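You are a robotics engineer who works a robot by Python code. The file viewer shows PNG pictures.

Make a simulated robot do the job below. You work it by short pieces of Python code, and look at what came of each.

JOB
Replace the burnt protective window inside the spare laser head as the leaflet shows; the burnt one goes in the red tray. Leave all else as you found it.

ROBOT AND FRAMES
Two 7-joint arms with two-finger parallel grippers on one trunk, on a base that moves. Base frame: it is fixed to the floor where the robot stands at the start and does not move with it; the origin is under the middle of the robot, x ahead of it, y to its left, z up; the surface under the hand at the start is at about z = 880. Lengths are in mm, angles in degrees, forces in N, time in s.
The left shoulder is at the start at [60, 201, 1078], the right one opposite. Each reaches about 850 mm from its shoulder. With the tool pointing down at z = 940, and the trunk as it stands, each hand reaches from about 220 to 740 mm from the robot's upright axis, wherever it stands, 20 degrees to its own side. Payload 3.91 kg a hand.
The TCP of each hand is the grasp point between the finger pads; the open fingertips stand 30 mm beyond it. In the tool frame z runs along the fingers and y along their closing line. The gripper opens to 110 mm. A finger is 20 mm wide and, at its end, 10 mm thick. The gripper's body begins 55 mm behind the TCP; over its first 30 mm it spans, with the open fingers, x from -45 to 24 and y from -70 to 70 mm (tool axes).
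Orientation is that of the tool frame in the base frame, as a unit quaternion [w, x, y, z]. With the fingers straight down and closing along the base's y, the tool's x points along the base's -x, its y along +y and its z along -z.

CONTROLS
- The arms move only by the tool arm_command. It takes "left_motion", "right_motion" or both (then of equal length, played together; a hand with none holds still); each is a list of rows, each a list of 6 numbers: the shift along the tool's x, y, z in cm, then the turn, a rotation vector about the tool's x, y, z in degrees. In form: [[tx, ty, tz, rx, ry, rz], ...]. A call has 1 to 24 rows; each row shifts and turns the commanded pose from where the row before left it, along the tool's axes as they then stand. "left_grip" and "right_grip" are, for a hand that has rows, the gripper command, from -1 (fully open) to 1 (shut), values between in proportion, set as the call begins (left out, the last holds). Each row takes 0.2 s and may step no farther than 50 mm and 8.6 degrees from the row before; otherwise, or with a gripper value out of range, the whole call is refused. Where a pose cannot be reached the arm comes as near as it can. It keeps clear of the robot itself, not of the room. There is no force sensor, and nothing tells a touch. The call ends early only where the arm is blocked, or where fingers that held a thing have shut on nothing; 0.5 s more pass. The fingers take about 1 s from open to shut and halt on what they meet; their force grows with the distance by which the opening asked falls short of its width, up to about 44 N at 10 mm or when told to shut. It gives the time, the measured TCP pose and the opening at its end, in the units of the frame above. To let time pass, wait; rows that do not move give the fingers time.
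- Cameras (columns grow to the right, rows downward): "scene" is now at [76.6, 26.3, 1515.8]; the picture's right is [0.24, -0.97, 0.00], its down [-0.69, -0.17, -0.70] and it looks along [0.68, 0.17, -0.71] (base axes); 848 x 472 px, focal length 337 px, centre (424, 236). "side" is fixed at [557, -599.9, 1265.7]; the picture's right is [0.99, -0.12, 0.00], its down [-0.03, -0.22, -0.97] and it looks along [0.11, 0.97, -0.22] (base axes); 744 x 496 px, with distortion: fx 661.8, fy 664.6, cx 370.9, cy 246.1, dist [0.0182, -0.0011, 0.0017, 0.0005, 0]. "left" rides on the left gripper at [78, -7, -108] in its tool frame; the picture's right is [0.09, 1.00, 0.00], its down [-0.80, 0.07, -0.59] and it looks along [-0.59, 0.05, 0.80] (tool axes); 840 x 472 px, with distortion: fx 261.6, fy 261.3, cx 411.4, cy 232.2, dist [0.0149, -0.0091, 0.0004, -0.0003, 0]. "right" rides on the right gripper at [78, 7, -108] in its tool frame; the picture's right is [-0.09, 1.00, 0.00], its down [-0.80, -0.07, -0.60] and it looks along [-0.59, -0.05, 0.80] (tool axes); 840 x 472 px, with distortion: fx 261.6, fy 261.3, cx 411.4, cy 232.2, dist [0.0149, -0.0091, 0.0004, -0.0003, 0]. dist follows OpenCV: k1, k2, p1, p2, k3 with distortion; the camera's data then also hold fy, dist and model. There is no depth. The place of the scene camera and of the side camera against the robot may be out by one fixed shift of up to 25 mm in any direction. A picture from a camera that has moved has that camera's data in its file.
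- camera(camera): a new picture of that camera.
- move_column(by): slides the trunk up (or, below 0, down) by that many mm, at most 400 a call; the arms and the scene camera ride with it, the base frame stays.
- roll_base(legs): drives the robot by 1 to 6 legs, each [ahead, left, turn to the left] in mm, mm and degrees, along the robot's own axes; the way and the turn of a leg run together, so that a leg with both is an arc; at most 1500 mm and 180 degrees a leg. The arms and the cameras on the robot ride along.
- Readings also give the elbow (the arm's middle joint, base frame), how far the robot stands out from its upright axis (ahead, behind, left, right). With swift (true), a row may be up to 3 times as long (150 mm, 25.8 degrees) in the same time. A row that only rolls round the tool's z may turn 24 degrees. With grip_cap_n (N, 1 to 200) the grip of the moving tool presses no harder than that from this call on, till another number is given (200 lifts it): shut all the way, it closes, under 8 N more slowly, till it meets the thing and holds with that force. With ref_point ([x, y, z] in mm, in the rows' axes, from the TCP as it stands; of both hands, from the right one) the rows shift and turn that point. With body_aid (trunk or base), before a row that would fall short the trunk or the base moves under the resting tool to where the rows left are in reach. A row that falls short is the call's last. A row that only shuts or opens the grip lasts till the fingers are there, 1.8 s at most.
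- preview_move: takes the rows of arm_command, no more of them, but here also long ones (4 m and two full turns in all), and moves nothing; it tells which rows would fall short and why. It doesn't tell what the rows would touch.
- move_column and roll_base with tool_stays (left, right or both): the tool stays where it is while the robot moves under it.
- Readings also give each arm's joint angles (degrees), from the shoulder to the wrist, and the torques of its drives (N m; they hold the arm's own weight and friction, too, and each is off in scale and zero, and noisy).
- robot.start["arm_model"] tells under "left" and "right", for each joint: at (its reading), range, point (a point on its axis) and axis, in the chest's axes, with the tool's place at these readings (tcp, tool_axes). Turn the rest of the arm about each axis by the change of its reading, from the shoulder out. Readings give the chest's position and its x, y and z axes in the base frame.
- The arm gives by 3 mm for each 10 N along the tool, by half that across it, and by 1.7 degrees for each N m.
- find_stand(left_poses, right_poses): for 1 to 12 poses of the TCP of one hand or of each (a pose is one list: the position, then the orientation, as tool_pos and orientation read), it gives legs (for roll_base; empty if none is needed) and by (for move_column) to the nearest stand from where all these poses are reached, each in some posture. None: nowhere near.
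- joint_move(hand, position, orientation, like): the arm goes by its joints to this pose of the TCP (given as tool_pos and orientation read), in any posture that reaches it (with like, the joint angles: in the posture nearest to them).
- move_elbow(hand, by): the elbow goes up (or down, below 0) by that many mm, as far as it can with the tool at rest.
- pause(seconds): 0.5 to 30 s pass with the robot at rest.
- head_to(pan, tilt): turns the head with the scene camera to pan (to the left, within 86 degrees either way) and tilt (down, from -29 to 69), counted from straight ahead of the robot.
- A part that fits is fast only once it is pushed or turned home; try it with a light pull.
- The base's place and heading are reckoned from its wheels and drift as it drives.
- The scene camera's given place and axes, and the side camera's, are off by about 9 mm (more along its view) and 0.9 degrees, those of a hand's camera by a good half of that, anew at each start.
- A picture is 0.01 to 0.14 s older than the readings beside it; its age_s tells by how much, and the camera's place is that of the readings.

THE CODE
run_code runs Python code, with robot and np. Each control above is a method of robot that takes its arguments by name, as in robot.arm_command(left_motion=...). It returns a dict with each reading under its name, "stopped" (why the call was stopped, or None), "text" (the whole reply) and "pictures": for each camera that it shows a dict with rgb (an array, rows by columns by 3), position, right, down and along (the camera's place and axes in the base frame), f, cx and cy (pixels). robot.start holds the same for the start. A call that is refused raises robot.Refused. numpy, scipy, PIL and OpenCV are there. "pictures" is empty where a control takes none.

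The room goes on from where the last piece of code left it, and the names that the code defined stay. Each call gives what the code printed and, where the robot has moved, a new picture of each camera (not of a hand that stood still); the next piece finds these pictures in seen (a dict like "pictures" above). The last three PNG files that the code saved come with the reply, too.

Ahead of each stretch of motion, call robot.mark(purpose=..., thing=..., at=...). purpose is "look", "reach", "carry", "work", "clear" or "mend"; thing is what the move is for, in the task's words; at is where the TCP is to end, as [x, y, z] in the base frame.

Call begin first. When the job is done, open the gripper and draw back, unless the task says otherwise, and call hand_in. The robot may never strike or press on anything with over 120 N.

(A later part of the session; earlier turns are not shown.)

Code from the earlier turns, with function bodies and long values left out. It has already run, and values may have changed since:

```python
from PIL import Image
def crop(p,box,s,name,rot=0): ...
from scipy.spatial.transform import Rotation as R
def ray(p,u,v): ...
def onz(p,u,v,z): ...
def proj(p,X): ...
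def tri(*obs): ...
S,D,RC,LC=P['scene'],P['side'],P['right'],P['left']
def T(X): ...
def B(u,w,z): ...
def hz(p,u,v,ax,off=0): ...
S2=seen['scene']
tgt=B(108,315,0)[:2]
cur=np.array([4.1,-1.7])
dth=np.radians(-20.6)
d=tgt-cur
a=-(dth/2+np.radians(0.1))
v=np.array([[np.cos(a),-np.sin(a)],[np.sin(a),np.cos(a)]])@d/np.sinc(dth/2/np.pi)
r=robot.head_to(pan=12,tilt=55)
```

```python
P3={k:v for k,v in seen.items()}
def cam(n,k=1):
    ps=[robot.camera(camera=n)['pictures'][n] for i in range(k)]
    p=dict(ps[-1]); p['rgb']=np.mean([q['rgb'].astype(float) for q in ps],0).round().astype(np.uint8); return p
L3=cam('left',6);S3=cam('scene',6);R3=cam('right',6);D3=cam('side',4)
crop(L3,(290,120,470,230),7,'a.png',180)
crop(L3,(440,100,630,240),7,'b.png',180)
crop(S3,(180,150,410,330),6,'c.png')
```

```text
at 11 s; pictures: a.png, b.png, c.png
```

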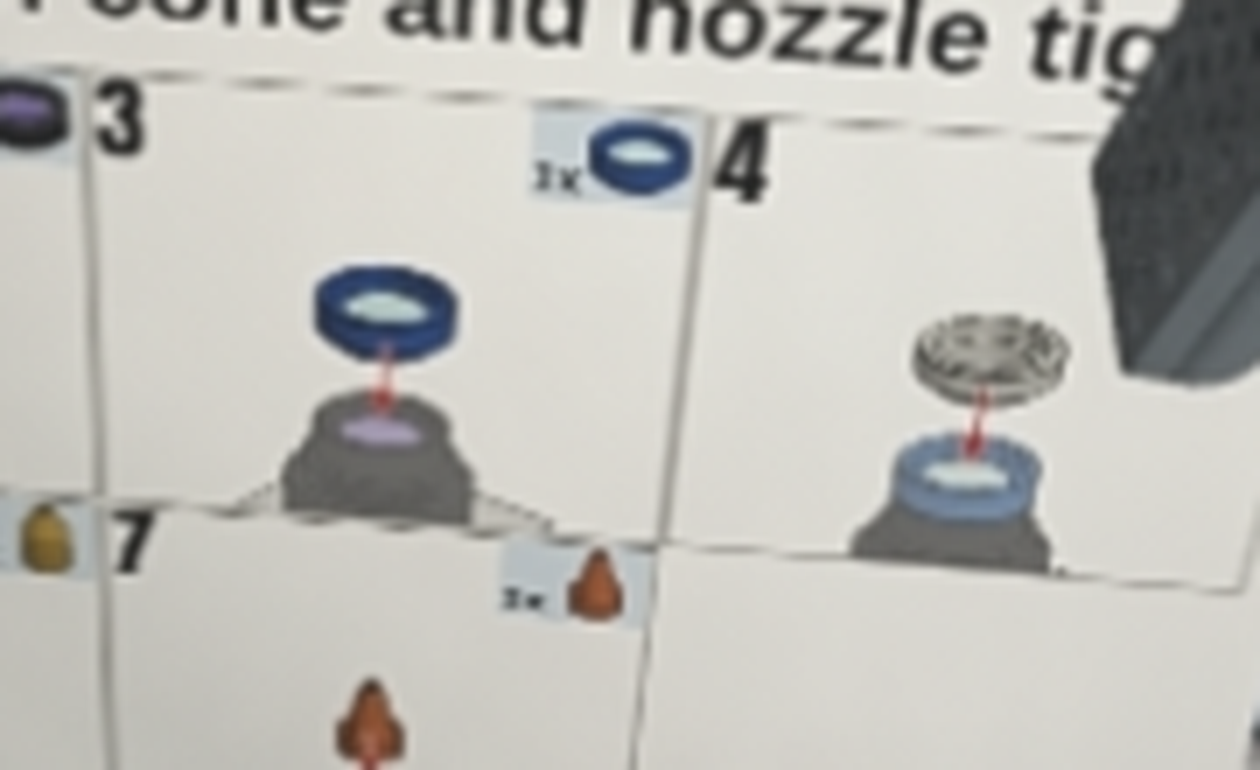

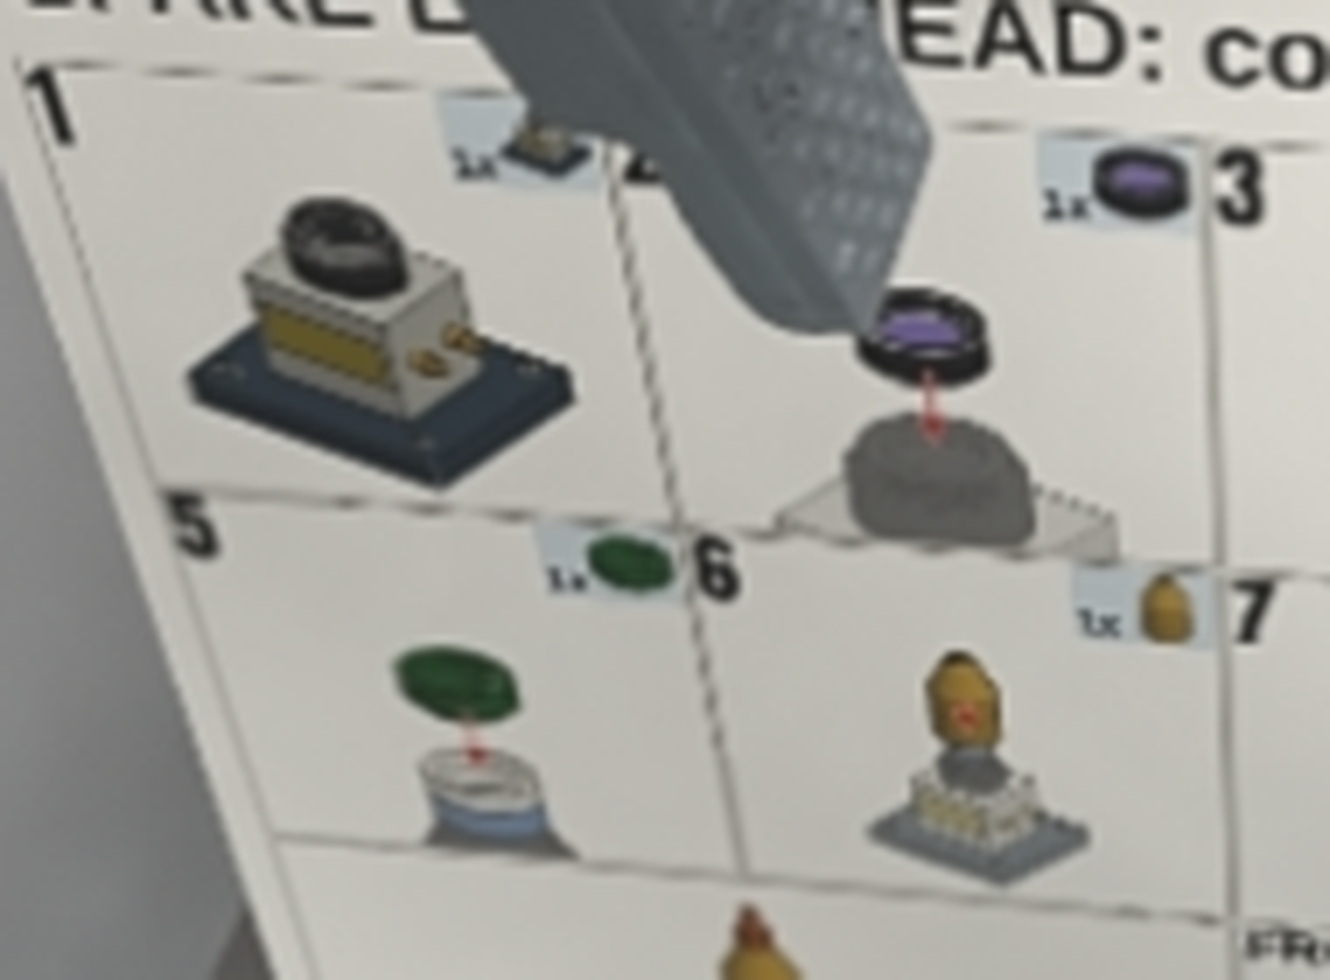

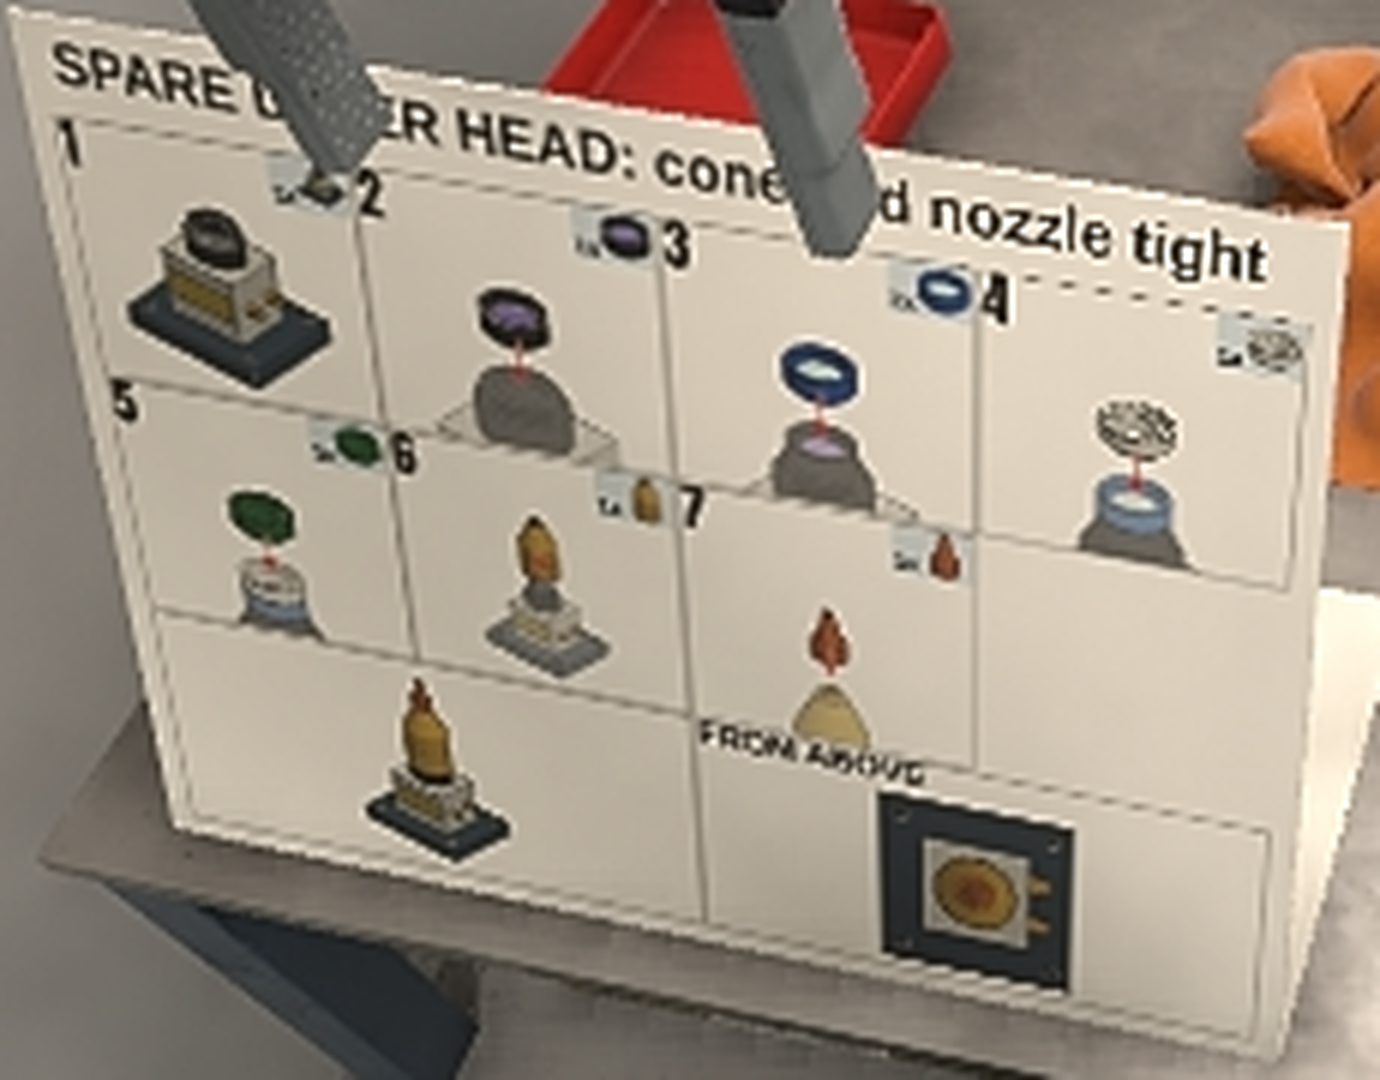

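```python
from PIL import ImageDraw
def zoom(p,box,s,name=None,pts=None,step=10,gain=1.0,gamma=1.0):
    a=p['rgb'] if isinstance(p,dict) else p
    a=(np.clip((a/255.)**gamma*gain,0,1)*255).astype(np.uint8)
    im=Image.fromarray(a).crop(box); im=im.resize((int(im.width*s),int(im.height*s)),Image.BICUBIC)
    d=ImageDraw.Draw(im)
    for x in range((box[0]//step+1)*step,box[2],step):
        X=(x-box[0])*s; d.line([(X,0),(X,8)],fill=(255,0,255)); d.text((X+2,8),str(x),fill=(255,0,255))
    for y in range((box[1]//step+1)*step,box[3],step):
        Y=(y-box[1])*s; d.line([(0,Y),(8,Y)],fill=(255,0,255)); d.text((10,Y-5),str(y),fill=(255,0,255))
    if pts is not None:
        for q in np.atleast_2d(pts):
            X,Y=(q[0]-box[0])*s,(q[1]-box[1])*s; d.ellipse([X-1.5,Y-1.5,X+1.5,Y+1.5],fill=(255,0,0))
    if name: im.save(name)
    return im
zoom(R3,(380,50,580,260),6,'a.png')
zoom(S3,(380,150,570,330),6,'b.png')
zoom(D3,(250,150,480,470),4,'c.png')
```

```text
at 11 s; pictures: a.png, b.png, c.png
```

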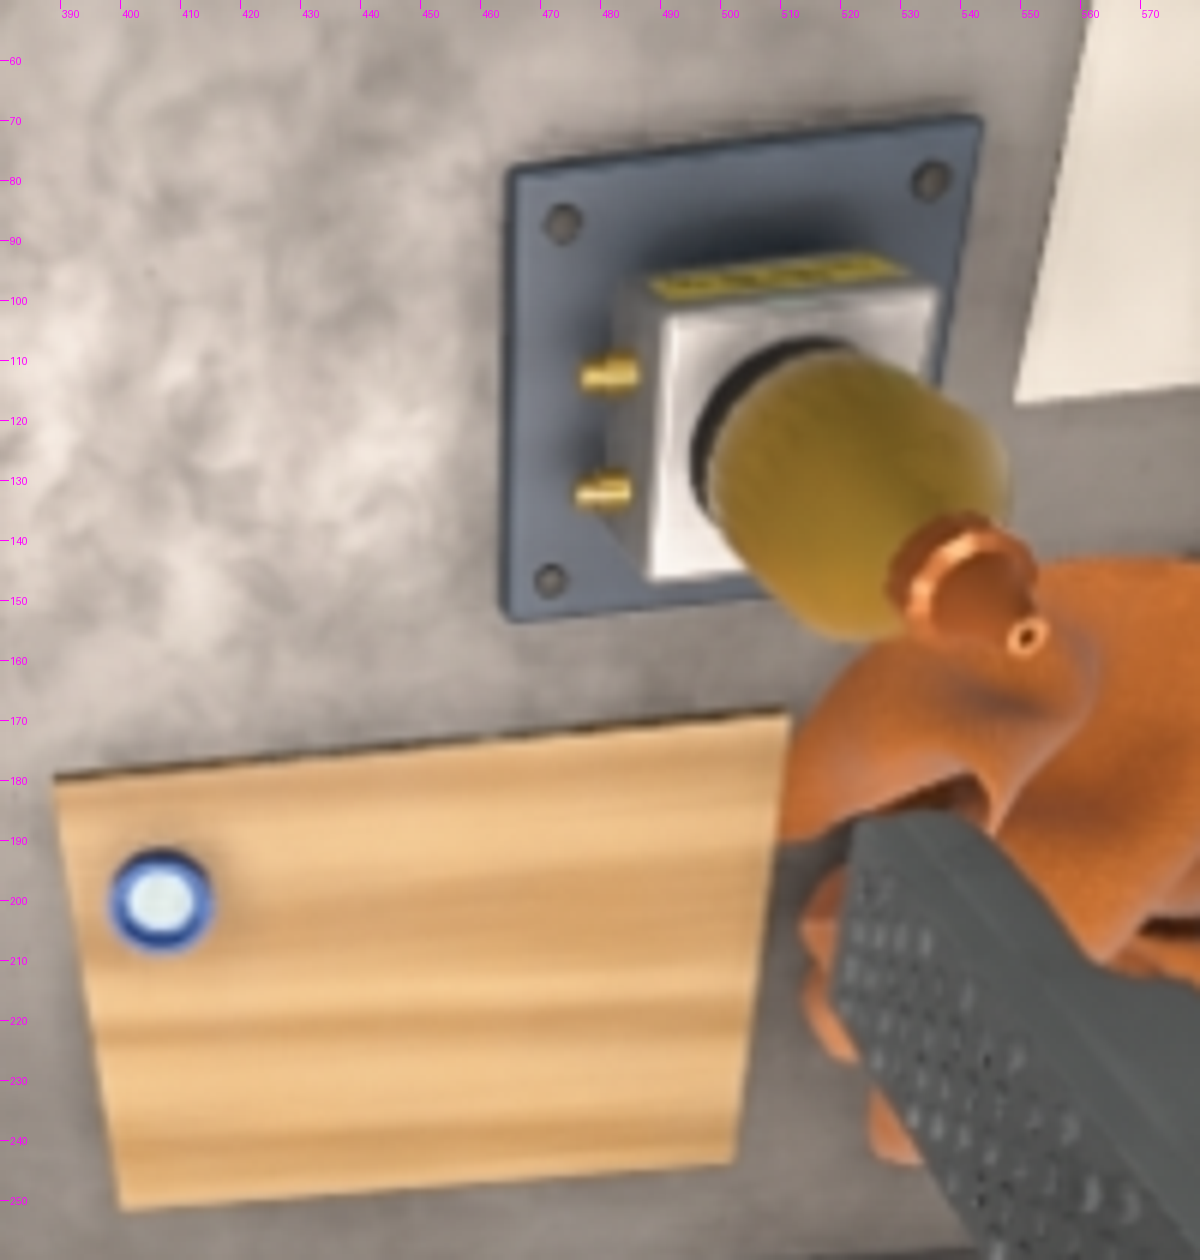

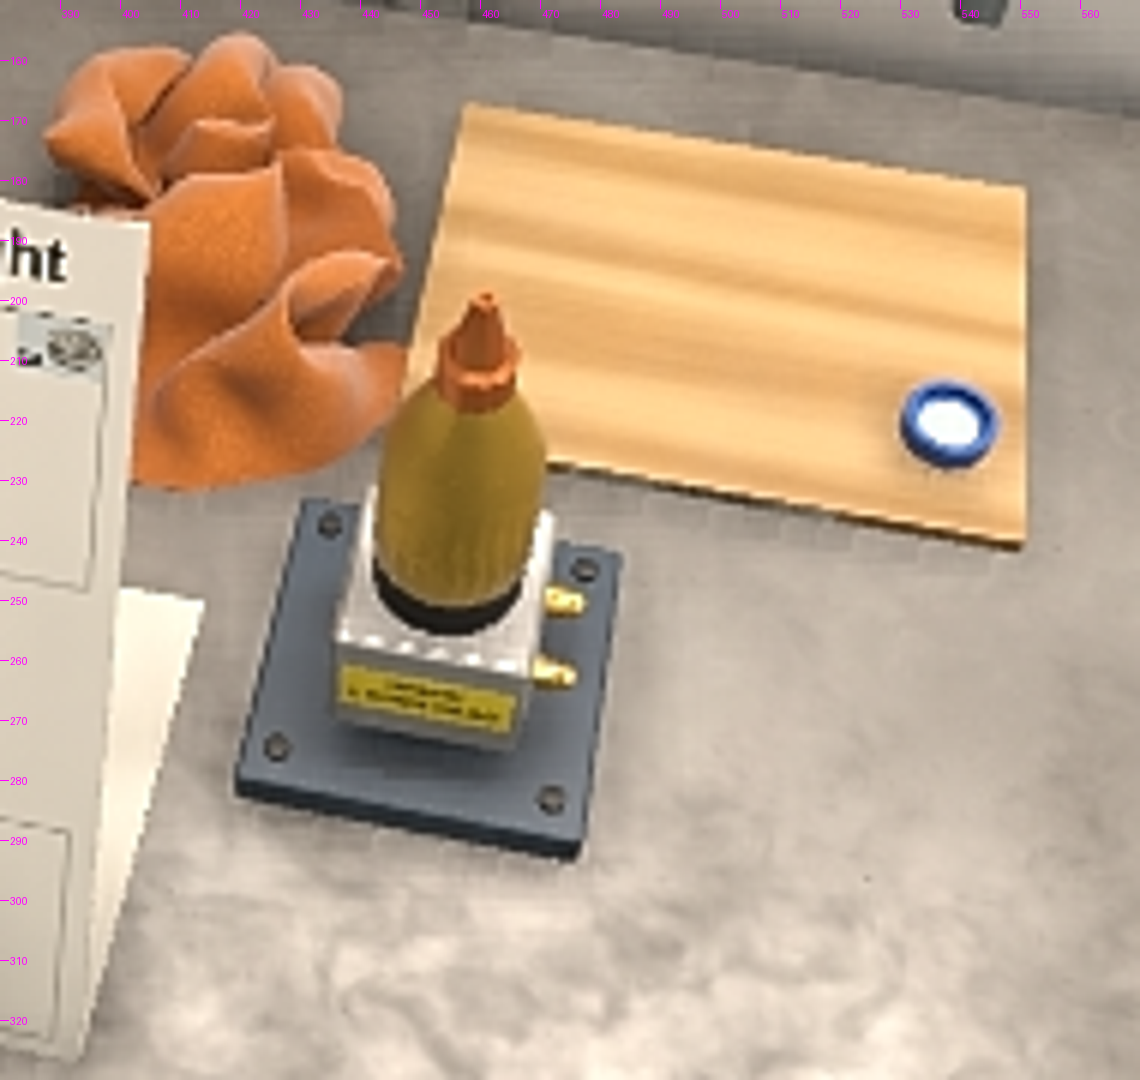

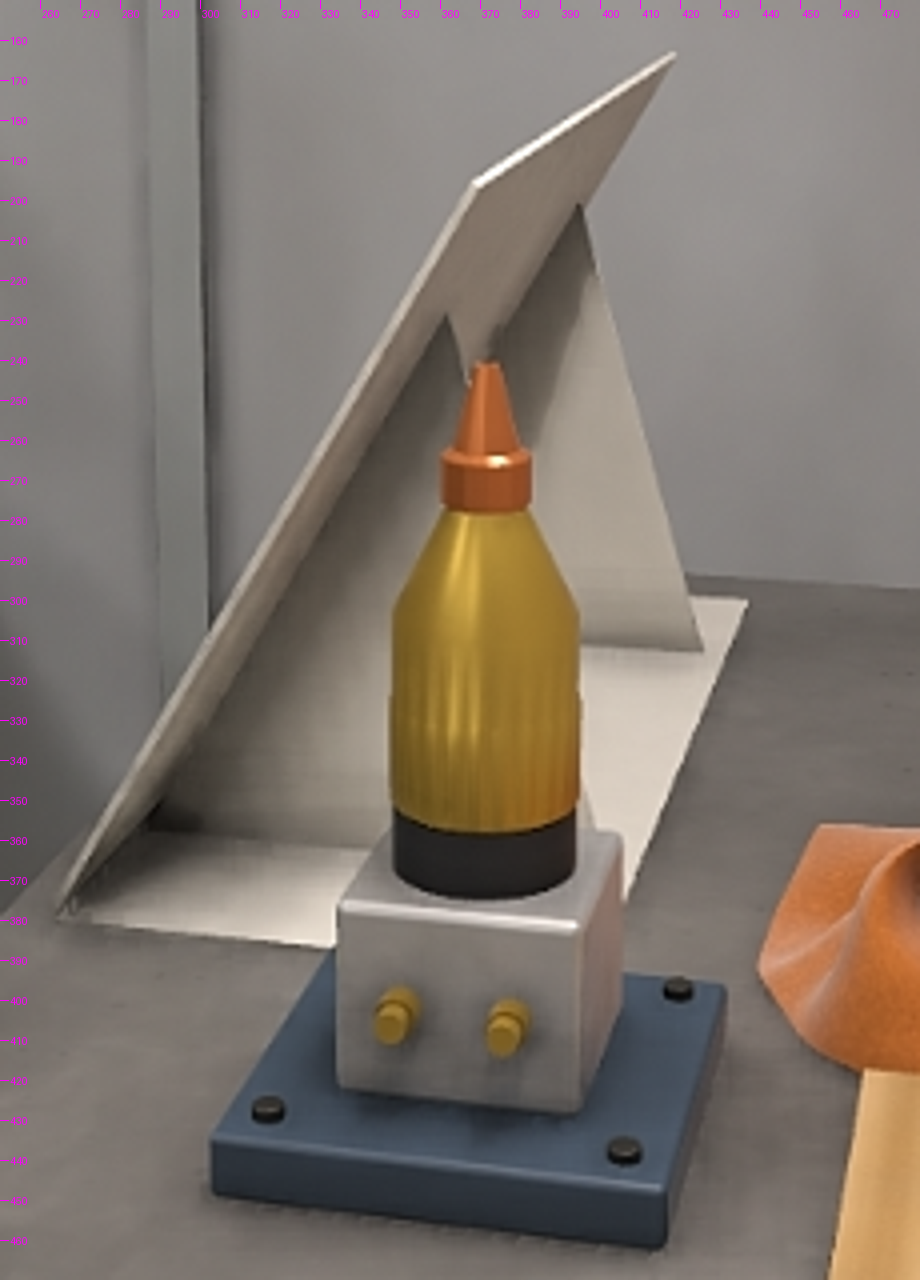

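```python
zoom(L3,(160,30,340,260),5,'a.png')
zoom(D3,(220,0,380,140),7,'b.png')
zoom(R3,(270,170,590,330),4,'c.png')
```

```text
at 11 s; pictures: a.png, b.png, c.png
```

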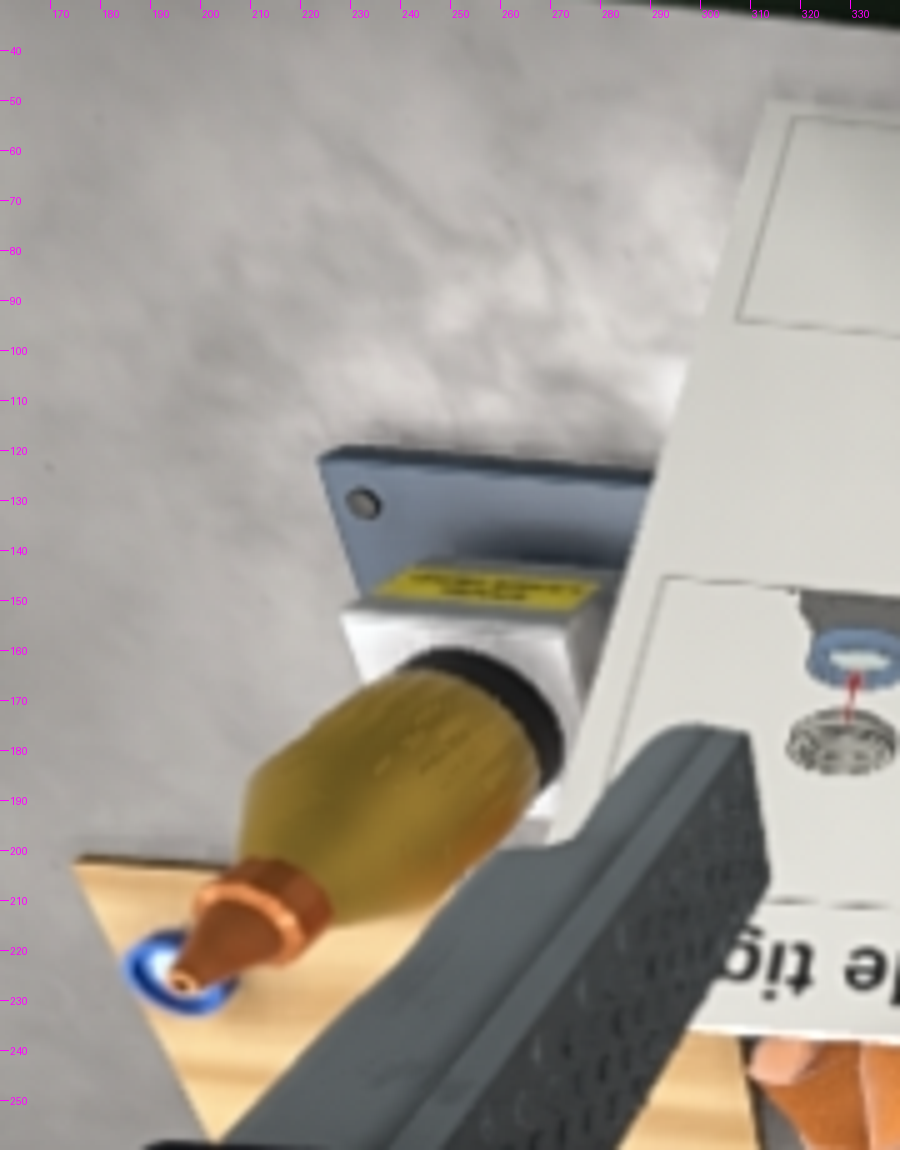

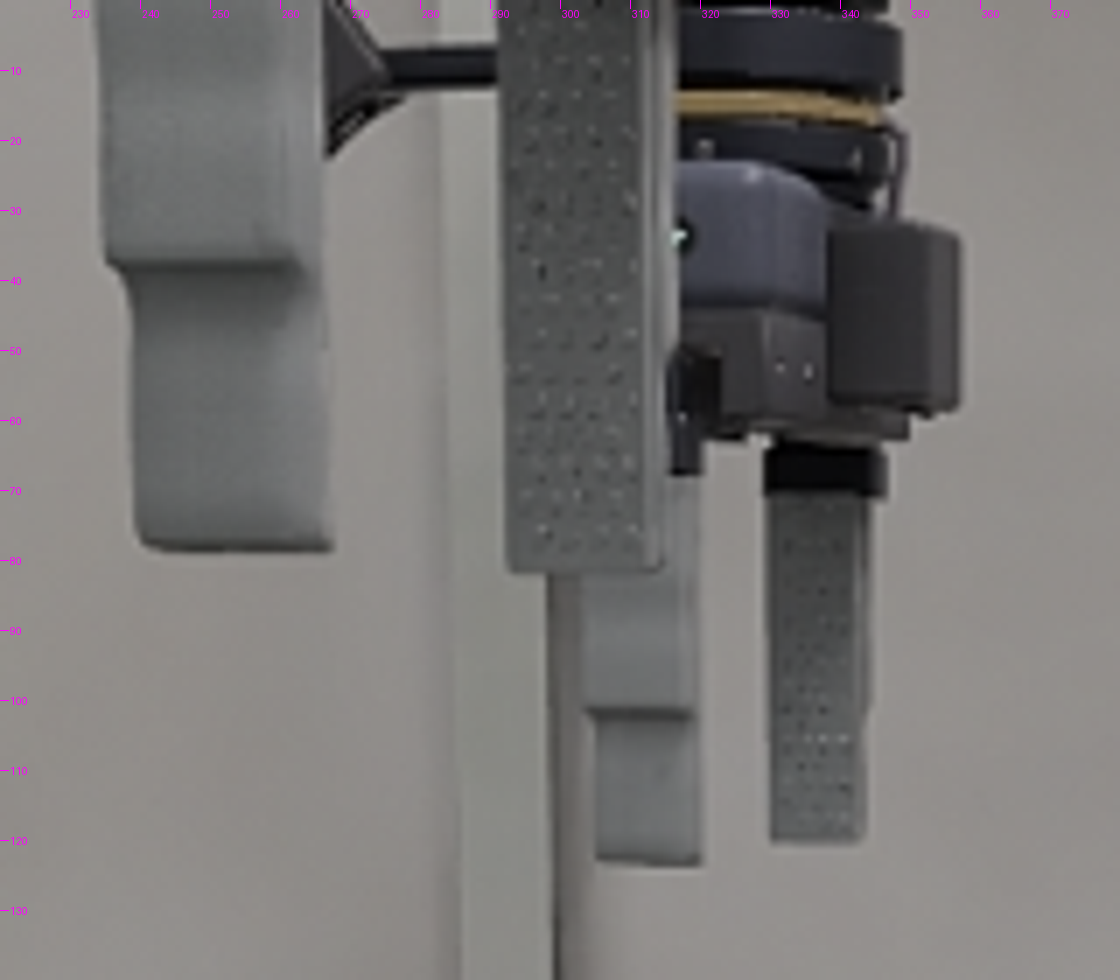

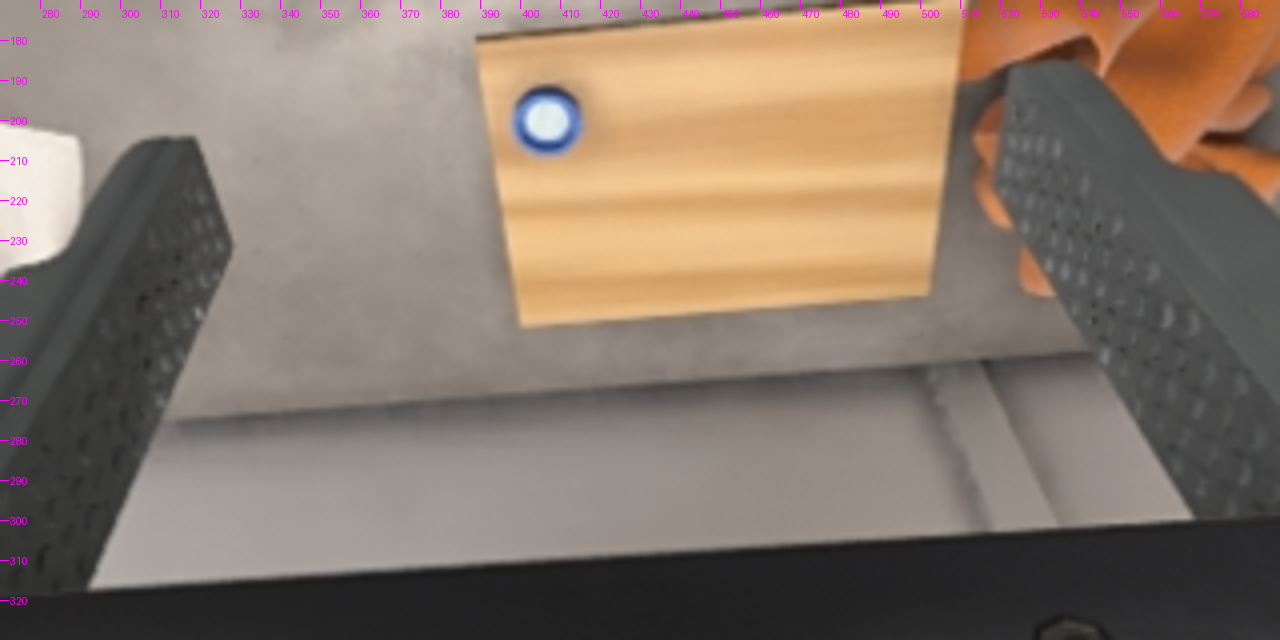

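```python
from scipy.optimize import least_squares
def Rq(q): return R.from_quat([q[1],q[2],q[3],q[0]]).as_matrix()
def pose(r,h): return np.array(r[h+'_tool_pos'],float),Rq(r[h+'_orientation'])
def tp(r,h,x): p,M=pose(r,h); return p+M@np.array(x,float)
r3=r
CAL={k:np.zeros(6) for k in ['scene','side','left','right']}
def corr(p,n,c=None):
    c=CAL[n] if c is None else c
    M=np.stack([p['right'],p['down'],p['along']],1); M=R.from_matrix(M).as_matrix()
    M2=M@R.from_rotvec(np.radians(c[3:])).as_matrix()
    q=dict(p); q['position']=p['position']+M@c[:3]; q['right'],q['down'],q['along']=M2.T; return q
OBS=[]  # (camname,pic,{name or xyz: uv})
def add(n,p,d,known=()): OBS.append((n,{k:v for k,v in p.items() if k!='rgb'},d,list(known)))
add('right',R3,dict(sNR=(473.8,87.3),sNL=(535.3,80.3),sFR=(471.8,146.8),tip=(551.2,156.0),bNR=(389,180.3),bNL=(512,169),bFL=(502.3,243.7),bFR=(400.2,251.8),lFR=(549,117.3),win=(406.8,201.0),lTR=(671,135.5)),
    [(tp(r3,'right',(10,-55,30)),(318.7,204.2)),(tp(r3,'right',(-10,-55,30)),(328.2,231.2)),(tp(r3,'right',(10,55,30)),(522.5,186.3)),(tp(r3,'right',(-10,55,30)),(518.6,216.5))])
add('scene',S3,dict(sNR=(472,283.1),sNL=(426.2,274.3),sFR=(477.5,244.7),sFL=(435,237.2),tip=(461,199.7),bNR=(550.8,240.2),bFR=(551.2,181.3),bFL=(457.7,167),lFR=(414,250.2),lTR=(405.2,187.2),lTL=(181.3,151.3),win=(538.3,219.8)))
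add('side',D3,dict(sNR=(317,426.2),sFR=(406,436.5),sFL=(419.5,396.2),tip=(371.75,241),lTR=(368.2,195.5),lTL=(418.5,163.2),bNL=(466,417.5),bFL=(644,436)),
    [(tp(r3,'right',(10,55,30)),(292.4,81.8)),(tp(r3,'right',(-10,55,30)),(312.6,81.8)),(tp(r3,'right',(-10,-55,30)),(267.7,78.4)),(tp(r3,'left',(10,55,30)),(330,120.4)),(tp(r3,'left',(-10,55,30)),(342.6,120.4)),(tp(r3,'left',(-10,-55,30)),(320.4,123.4))])
add('left',L3,dict(sNR=(232.4,131),tip=(196.2,226.2),bNR=(174.6,202.4),lTL=(644,257.5)),[(tp(r3,'left',(10,-55,30)),(309.6,176.4)),(tp(r3,'left',(-10,-55,30)),(314,206.4))])
PRI=dict(scene=(14,0.7),side=(18,1.0),left=(3,0.35),right=(3,0.35))
PT={}
def BA(verbose=True):
    names=sorted({k for o in OBS for k in o[2]}); cams=list(CAL)
    names=[k for k in names if sum(k in o[2] for o in OBS)>=2]
    X0=[tri(*[(corr(o[1],o[0]),*o[2][k]) for o in OBS if k in o[2]])[0] for k in names]
    x0=np.concatenate([*[CAL[c] for c in cams],*X0])
    def f(x,show=False):
        C={c:x[6*i:6*i+6] for i,c in enumerate(cams)}; X={k:x[24+3*i:27+3*i] for i,k in enumerate(names)}
        res=[]
        for c in cams: res+= [C[c][:3]/PRI[c][0],C[c][3:]/PRI[c][1]]
        for n,p,d,kn in OBS:
            q=corr(p,n,C[n]); ks=[k for k in d if k in X]
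            if ks:
                e=np.atleast_2d(proj(q,[X[k] for k in ks]))-np.array([d[k] for k in ks]); res.append(e.ravel()/0.5)
                if show: print(n,{k:tuple(map(float,a.round(1))) for k,a in zip(ks,e)})
            if kn:
                e=np.atleast_2d(proj(q,[a for a,b in kn]))-np.array([b for a,b in kn]); res.append(e.ravel()/0.9)
                if show: print(n,'known',e.round(1).tolist())
        s=[X[k] for k in ('sNR','sNL','sFR','sFL')]; m=np.mean(s,0)
        res.append(np.array([a[2]-m[2] for a in s])/0.3); res.append((m[:2]-X['tip'][:2])/0.5)
        b=[X[k][2] for k in ('bNR','bNL','bFR','bFL')]; res.append((np.array(b)-np.mean(b))/0.5)
        return np.concatenate(res)
    s=least_squares(f,x0,loss='soft_l1',f_scale=2.0,diff_step=None)
    cov=np.linalg.inv(s.jac.T@s.jac); sd=np.sqrt(np.diag(cov))
    for i,c in enumerate(cams): CAL[c]=s.x[6*i:6*i+6]; print(c,CAL[c],sd[6*i:6*i+6])
    for i,k in enumerate(names): PT[k]=s.x[24+3*i:27+3*i]; print(k,PT[k],T(PT[k]),sd[24+3*i:27+3*i])
    if verbose: f(s.x,True)
BA()
```

```text
scene [12.88 -6.04  5.43 -0.08 -0.6  -0.64] [2.61 2.46 2.54 0.21 0.21 0.15]
side [15.67 -3.16  8.09  0.16  0.2  -0.29] [1.86 2.19 4.91 0.11 0.13 0.15]
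left [ 2.47  0.33  3.43  0.09  0.3  -0.05] [0.75 0.72 1.57 0.2  0.21 0.15]
right [-5.62 -5.3  10.88  0.37  0.02  0.17] [0.69 0.52 0.69 0.16 0.22 0.13]
bFL [967.86  58.44 890.06] [882.6 401.4 890.1] [2.63 2.   2.81]
bFR [ 880.75 -186.17  890.04] [889.  141.8 890. ] [2.61 2.61 2.85]
bNL [777.46 123.75 889.86] [681.5 394.1 889.9] [1.56 1.89 2.77]
bNR [ 691.83 -119.35  890.19] [688.6 136.5 890.2] [1.57 2.03 2.87]
lFR [709.43 210.35 882.57] [586.9 450.6 882.6] [2.24 1.7  4.46]
lTL [ 809.44  622.99 1145.18] [ 532.4  871.7 1145.2] [1.77 3.15 1.42]
lTR [ 668.88  222.01 1145.39] [ 544.9  447.  1145.4] [0.78 1.24 1.06]
sFL [726.59 157.92 903.3 ] [621.7 407.8 903.3] [1.25 1.39 2.45]
sFR [692.93  61.69 903.27] [624.8 305.9 903.3] [1.17 1.38 2.47]
sNL [630.85 190.62 903.27] [520.6 404.  903.3] [1.11 1.39 2.46]
sNR [596.98  94.91 903.31] [523.3 302.5 903.3] [0.93 1.23 2.43]
tip [ 661.66  126.33 1108.24] [ 572.4  355.1 1108.2] [0.75 1.01 1.16]
win [ 746.75 -102.6   903.17] [733.9 171.8 903.2] [4.12 3.   7.  ]
right {'sNR': (0.1, -0.3), 'sNL': (0.1, -0.2), 'sFR': (0.1, 0.0), 'tip': (-0.1, 0.1), 'bNR': (-0.3, 0.2), 'bNL': (-0.3, -0.1), 'bFL': (0.0, 0.5), 'bFR': (-0.0, 0.0), 'lFR': (0.0, 0.0), 'win': (0.1, 0.0), 'lTR': (0.2, -0.1)}
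right known [[0.5, -1.5], [1.0, 0.6], [-0.2, -0.2], [-1.9, 1.1]]
scene {'sNR': (0.0, -0.2), 'sNL': (0.2, -0.2), 'sFR': (0.1, 0.1), 'sFL': (-0.0, 0.0), 'tip': (-0.5, -0.0), 'bNR': (-0.0, 0.2), 'bFR': (-0.0, 0.0), 'bFL': (-0.1, -0.0), 'lFR': (0.0, 0.1), 'lTR': (0.4, 0.0), 'lTL': (-0.1, 0.0), 'win': (0.0, 0.0)}
side {'sNR': (0.2, 0.1), 'sFR': (-0.0, -0.1), 'sFL': (-0.0, 0.0), 'tip': (-0.0, 0.2), 'lTR': (0.2, 0.1), 'lTL': (0.1, -0.1), 'bNL': (0.1, -0.3), 'bFL': (-0.2, 0.1)}
side known [[-0.5, -0.4], [-0.4, -0.3], [0.4, -0.1], [-0.3, 0.0], [-0.5, 0.2], [0.5, -0.0]]
left {'sNR': (-0.1, -0.1), 'tip': (-0.1, 0.2), 'bNR': (0.3, -0.1), 'lTL': (-0.1, -0.0)}
left known [[0.1, -0.4], [0.2, 0.3]]
at 11 s; pictures: none, as the robot has not moved
```

```python
from scipy.spatial.transform import Slerp
M0=np.diag([-1.,1,-1])
def Y(yaw,tilt=0):
    # tool down, turned by yaw about base z; tilt>0 leans the fingers forward (away from the camera side)
    return R.from_euler('z',yaw,degrees=True).as_matrix()@R.from_euler('y',-tilt,degrees=True).as_matrix()@M0
def yaw_of(M): return np.degrees(np.arctan2(-M[0,1],M[1,1]))
CMD={h:pose(r,h) for h in ('left','right')}
LAST=r
def G(o): return float(np.clip(1-2*o/110,-1,1))
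def plan(h,wps,step=40,astep=7.5,rnd=35,n=None,end=0.35):
    p0,Ms=CMD[h]; Ps=[p0];Rs=[Ms]
    for p,M in wps: Ps.append(np.array(p,float)); Rs.append(Rs[-1] if M is None else M)
    L=[max(np.linalg.norm(Ps[i+1]-Ps[i]),np.degrees(R.from_matrix(Rs[i].T@Rs[i+1]).magnitude())*step/astep,1e-3) for i in range(len(Ps)-1)]
    s=np.concatenate([[0],np.cumsum(L)]); sl=Slerp(s,R.from_matrix(Rs)); Pa=np.array(Ps)
    lin=lambda t: np.array([np.interp(t,s,Pa[:,k]) for k in range(3)])
    def pos(t):
        for i in range(1,len(s)-1):
            d=min(rnd,L[i-1]/2,L[i]/2)
            if abs(t-s[i])<d:
                a=(t-s[i]+d)/(2*d); return (1-a)**2*lin(s[i]-d)+2*a*(1-a)*Pa[i]+a*a*lin(s[i]+d)
        return lin(t)
    def prof(n):
        w=np.ones(n)
        if n>=3: w[0]=0.5; w[-1]=end
        if n>=5: w[-2]=min(1,end+0.35)
        return w
    if n is None:
        n=1
        while prof(n).sum()*step<s[-1]: n+=1
    w=prof(n); ts=np.minimum(np.cumsum(w)/w.sum()*s[-1],s[-1])
    return [(pos(t),sl(t).as_matrix()) for t in ts]
def rows(h,poses):
    p,M=CMD[h]; out=[]
    for q,N in poses:
        t=M.T@(q-p)/10; rv=np.degrees(R.from_matrix(M.T@N).as_rotvec())
        out.append([float(x) for x in np.round([*t,*rv],5)]); p,M=q,N
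    return out
def rep(r,hs=('right',)):
    for h in hs:
        p,M=pose(r,h); e=np.degrees(R.from_matrix(M@CMD[h][1].T).as_rotvec())
        print(h,'t',r['t'],'pos',p,'err',p-CMD[h][0],'yaw %.1f'%yaw_of(M),'rot err',e,'open',r[h+'_opening'],'\n   j',r[h+'_joint angles'],'tq',r[h+'_joint torques'],'elbow',r[h+'_elbow'],'chest z',r['chest position'][2],'stopped',r['stopped'])
def play(grip={},cap=None,raw=None,**hp):
    global LAST
    n=max(len(v) for v in hp.values())
    hp={h:list(v)+[v[-1]]*(n-len(v)) for h,v in hp.items()}
    for i in range(0,n,24):
        kw={}
        for h,v in hp.items():
            kw[h+'_motion']=rows(h,v[i:i+24])
            if h in grip: kw[h+'_grip']=grip[h]
        if cap is not None: kw['grip_cap_n']=cap
        r=robot.arm_command(**kw); LAST=r
        for h,v in hp.items(): CMD[h]=v[i:i+24][-1]
        rep(r,tuple(hp))
        extra=[l for l in r['text'].split('\n') if not any(l.startswith(k+':') for k in r)]
        if extra: print(extra)
        if r['stopped']:
            for h in hp: CMD[h]=pose(r,h)
            break
    return r
def go(h,wps,grip=None,cap=None,**k):
    return play(grip={} if grip is None else {h:grip},cap=cap,**{h:plan(h,wps,**k)})
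def mark(pu,th,at): robot.mark(purpose=pu,thing=th,at=[float(round(x,1)) for x in at])
AX=PT['tip'][:2].copy()
Dc=corr(D3,'side')
for n,u,v,off in [('tip',371.8,241,0),('shoulder L',348.0,303,0),('shoulder R',395,303,0),('cone bot front',371,358,27),('black bot front',371,374.7,27)]:
    print(n,hz(Dc,u,v,AX,off))
pl=plan('right',[([*AX,1200],Y(-55)),([*AX,1150],None)])
print(robot.preview_move(right_motion=rows('right',pl))['text'])
mark('reach','cone',[*AX,1057])
r=play(right=pl,grip={'right':G(80)})
```

```text
tip [ 661.76  126.32 1108.49]
shoulder L [ 635.14  129.58 1035.96]
shoulder R [ 688.55  123.04 1036.32]
cone bot front [658.37  99.54 980.49]
black bot front [658.48  99.52 960.51]
every row is in reach
right t 13.6 pos [ 662.2  129.  1153.7] err [0.54 2.67 3.7 ] yaw -54.9 rot err [-0.15 -0.05  0.08] open 79.7 
   j [-52.2, 44.8, -28.8, 73.1, 2.4, 76.0, 63.4] tq [-3.88, -14.87, 0.24, -6.44, 0.06, 0.19, -0.03] elbow [362.5, 85.8, 1433.9] chest z 1143.3 stopped None
at 14 s; pictures: scene, right, side
```

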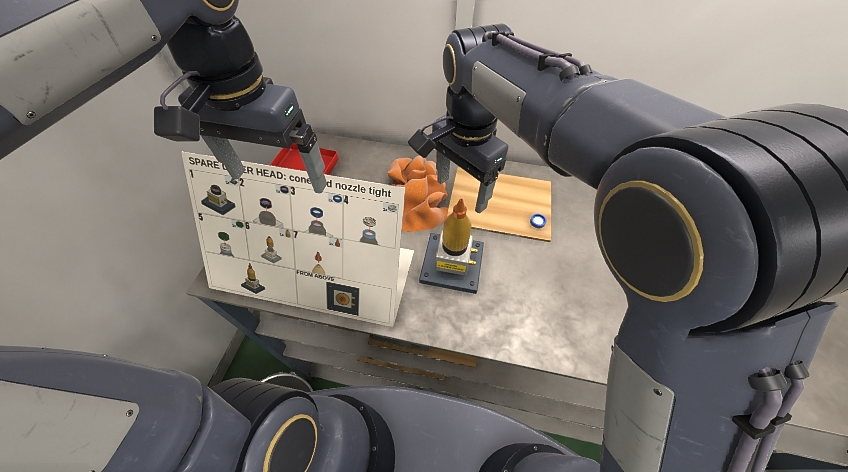

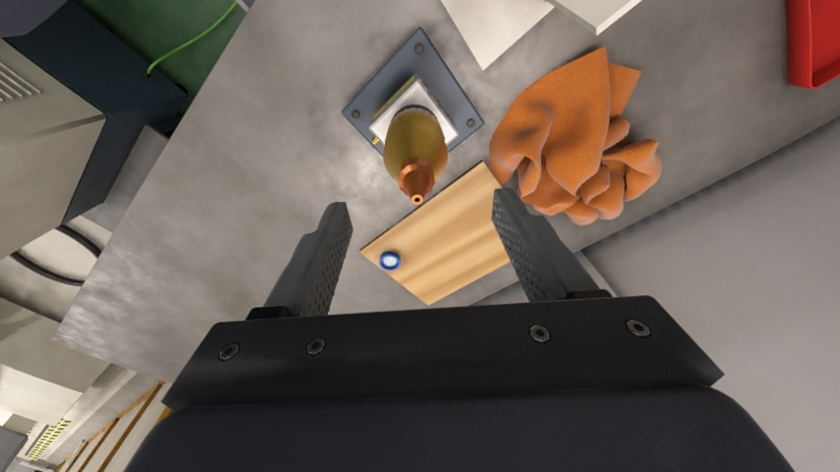

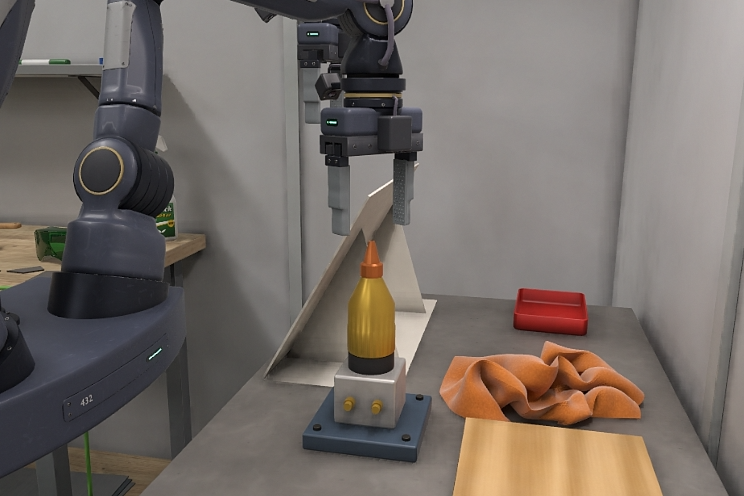

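```python
r4=r
c=robot.camera(camera='right'); print(c['text'])
R4=cam('right',4);D4=cam('side',4)
print(R4['position'],tp(r4,'right',(78,7,-108)))
q=corr(R4,'right')
ks=['sNR','sNL','sFL','tip','bNR','bNL','bFR','lFR','lTR','win']
pp=proj(q,[PT[k] for k in ks]);print(dict(zip(ks,pp.round(1).tolist())))
def tips(r,h='right'):
    o=r[h+'_opening']/2; return [tp(r,h,x) for x in [(10,-o,30),(-10,-o,30),(10,o,30),(-10,o,30)]]
ft=proj(q,tips(r4));print(ft)
zoom(R4,(320,20,520,240),5,'a.png',np.vstack([pp,ft]))
fd=proj(corr(D4,'side'),tips(r4)+[tp(r4,'right',(0,0,-55))]);print(fd)
zoom(D4,(300,90,440,270),6,'b.png',fd)
zoom(R4,(340,225,460,315),8,'c.png',np.vstack([pp,ft]))
```

```text
taken
[ 622.6  197.1 1259.9] [ 623.01  197.15 1261.48]
{'sNR': [356.3, 114.6], 'sNL': [420.3, 48.5], 'sFL': [472.5, 123.1], 'tip': [418.5, 200.6], 'bNR': [360.2, 252.2], 'bNL': [484.5, 161.6], 'bFR': [429.5, 306.2], 'lFR': [485.0, 70.7], 'lTR': [597.1, 36.7], 'win': [391.3, 262.4]}
[[347.63 201.26]
 [355.63 231.05]
 [496.79 189.09]
 [493.25 220.69]]
[[338.77 230.39]
 [350.6  233.18]
 [391.6  221.69]
 [403.63 224.12]
 [372.4  150.45]]
at 14 s; pictures: a.png, b.png, c.png
```

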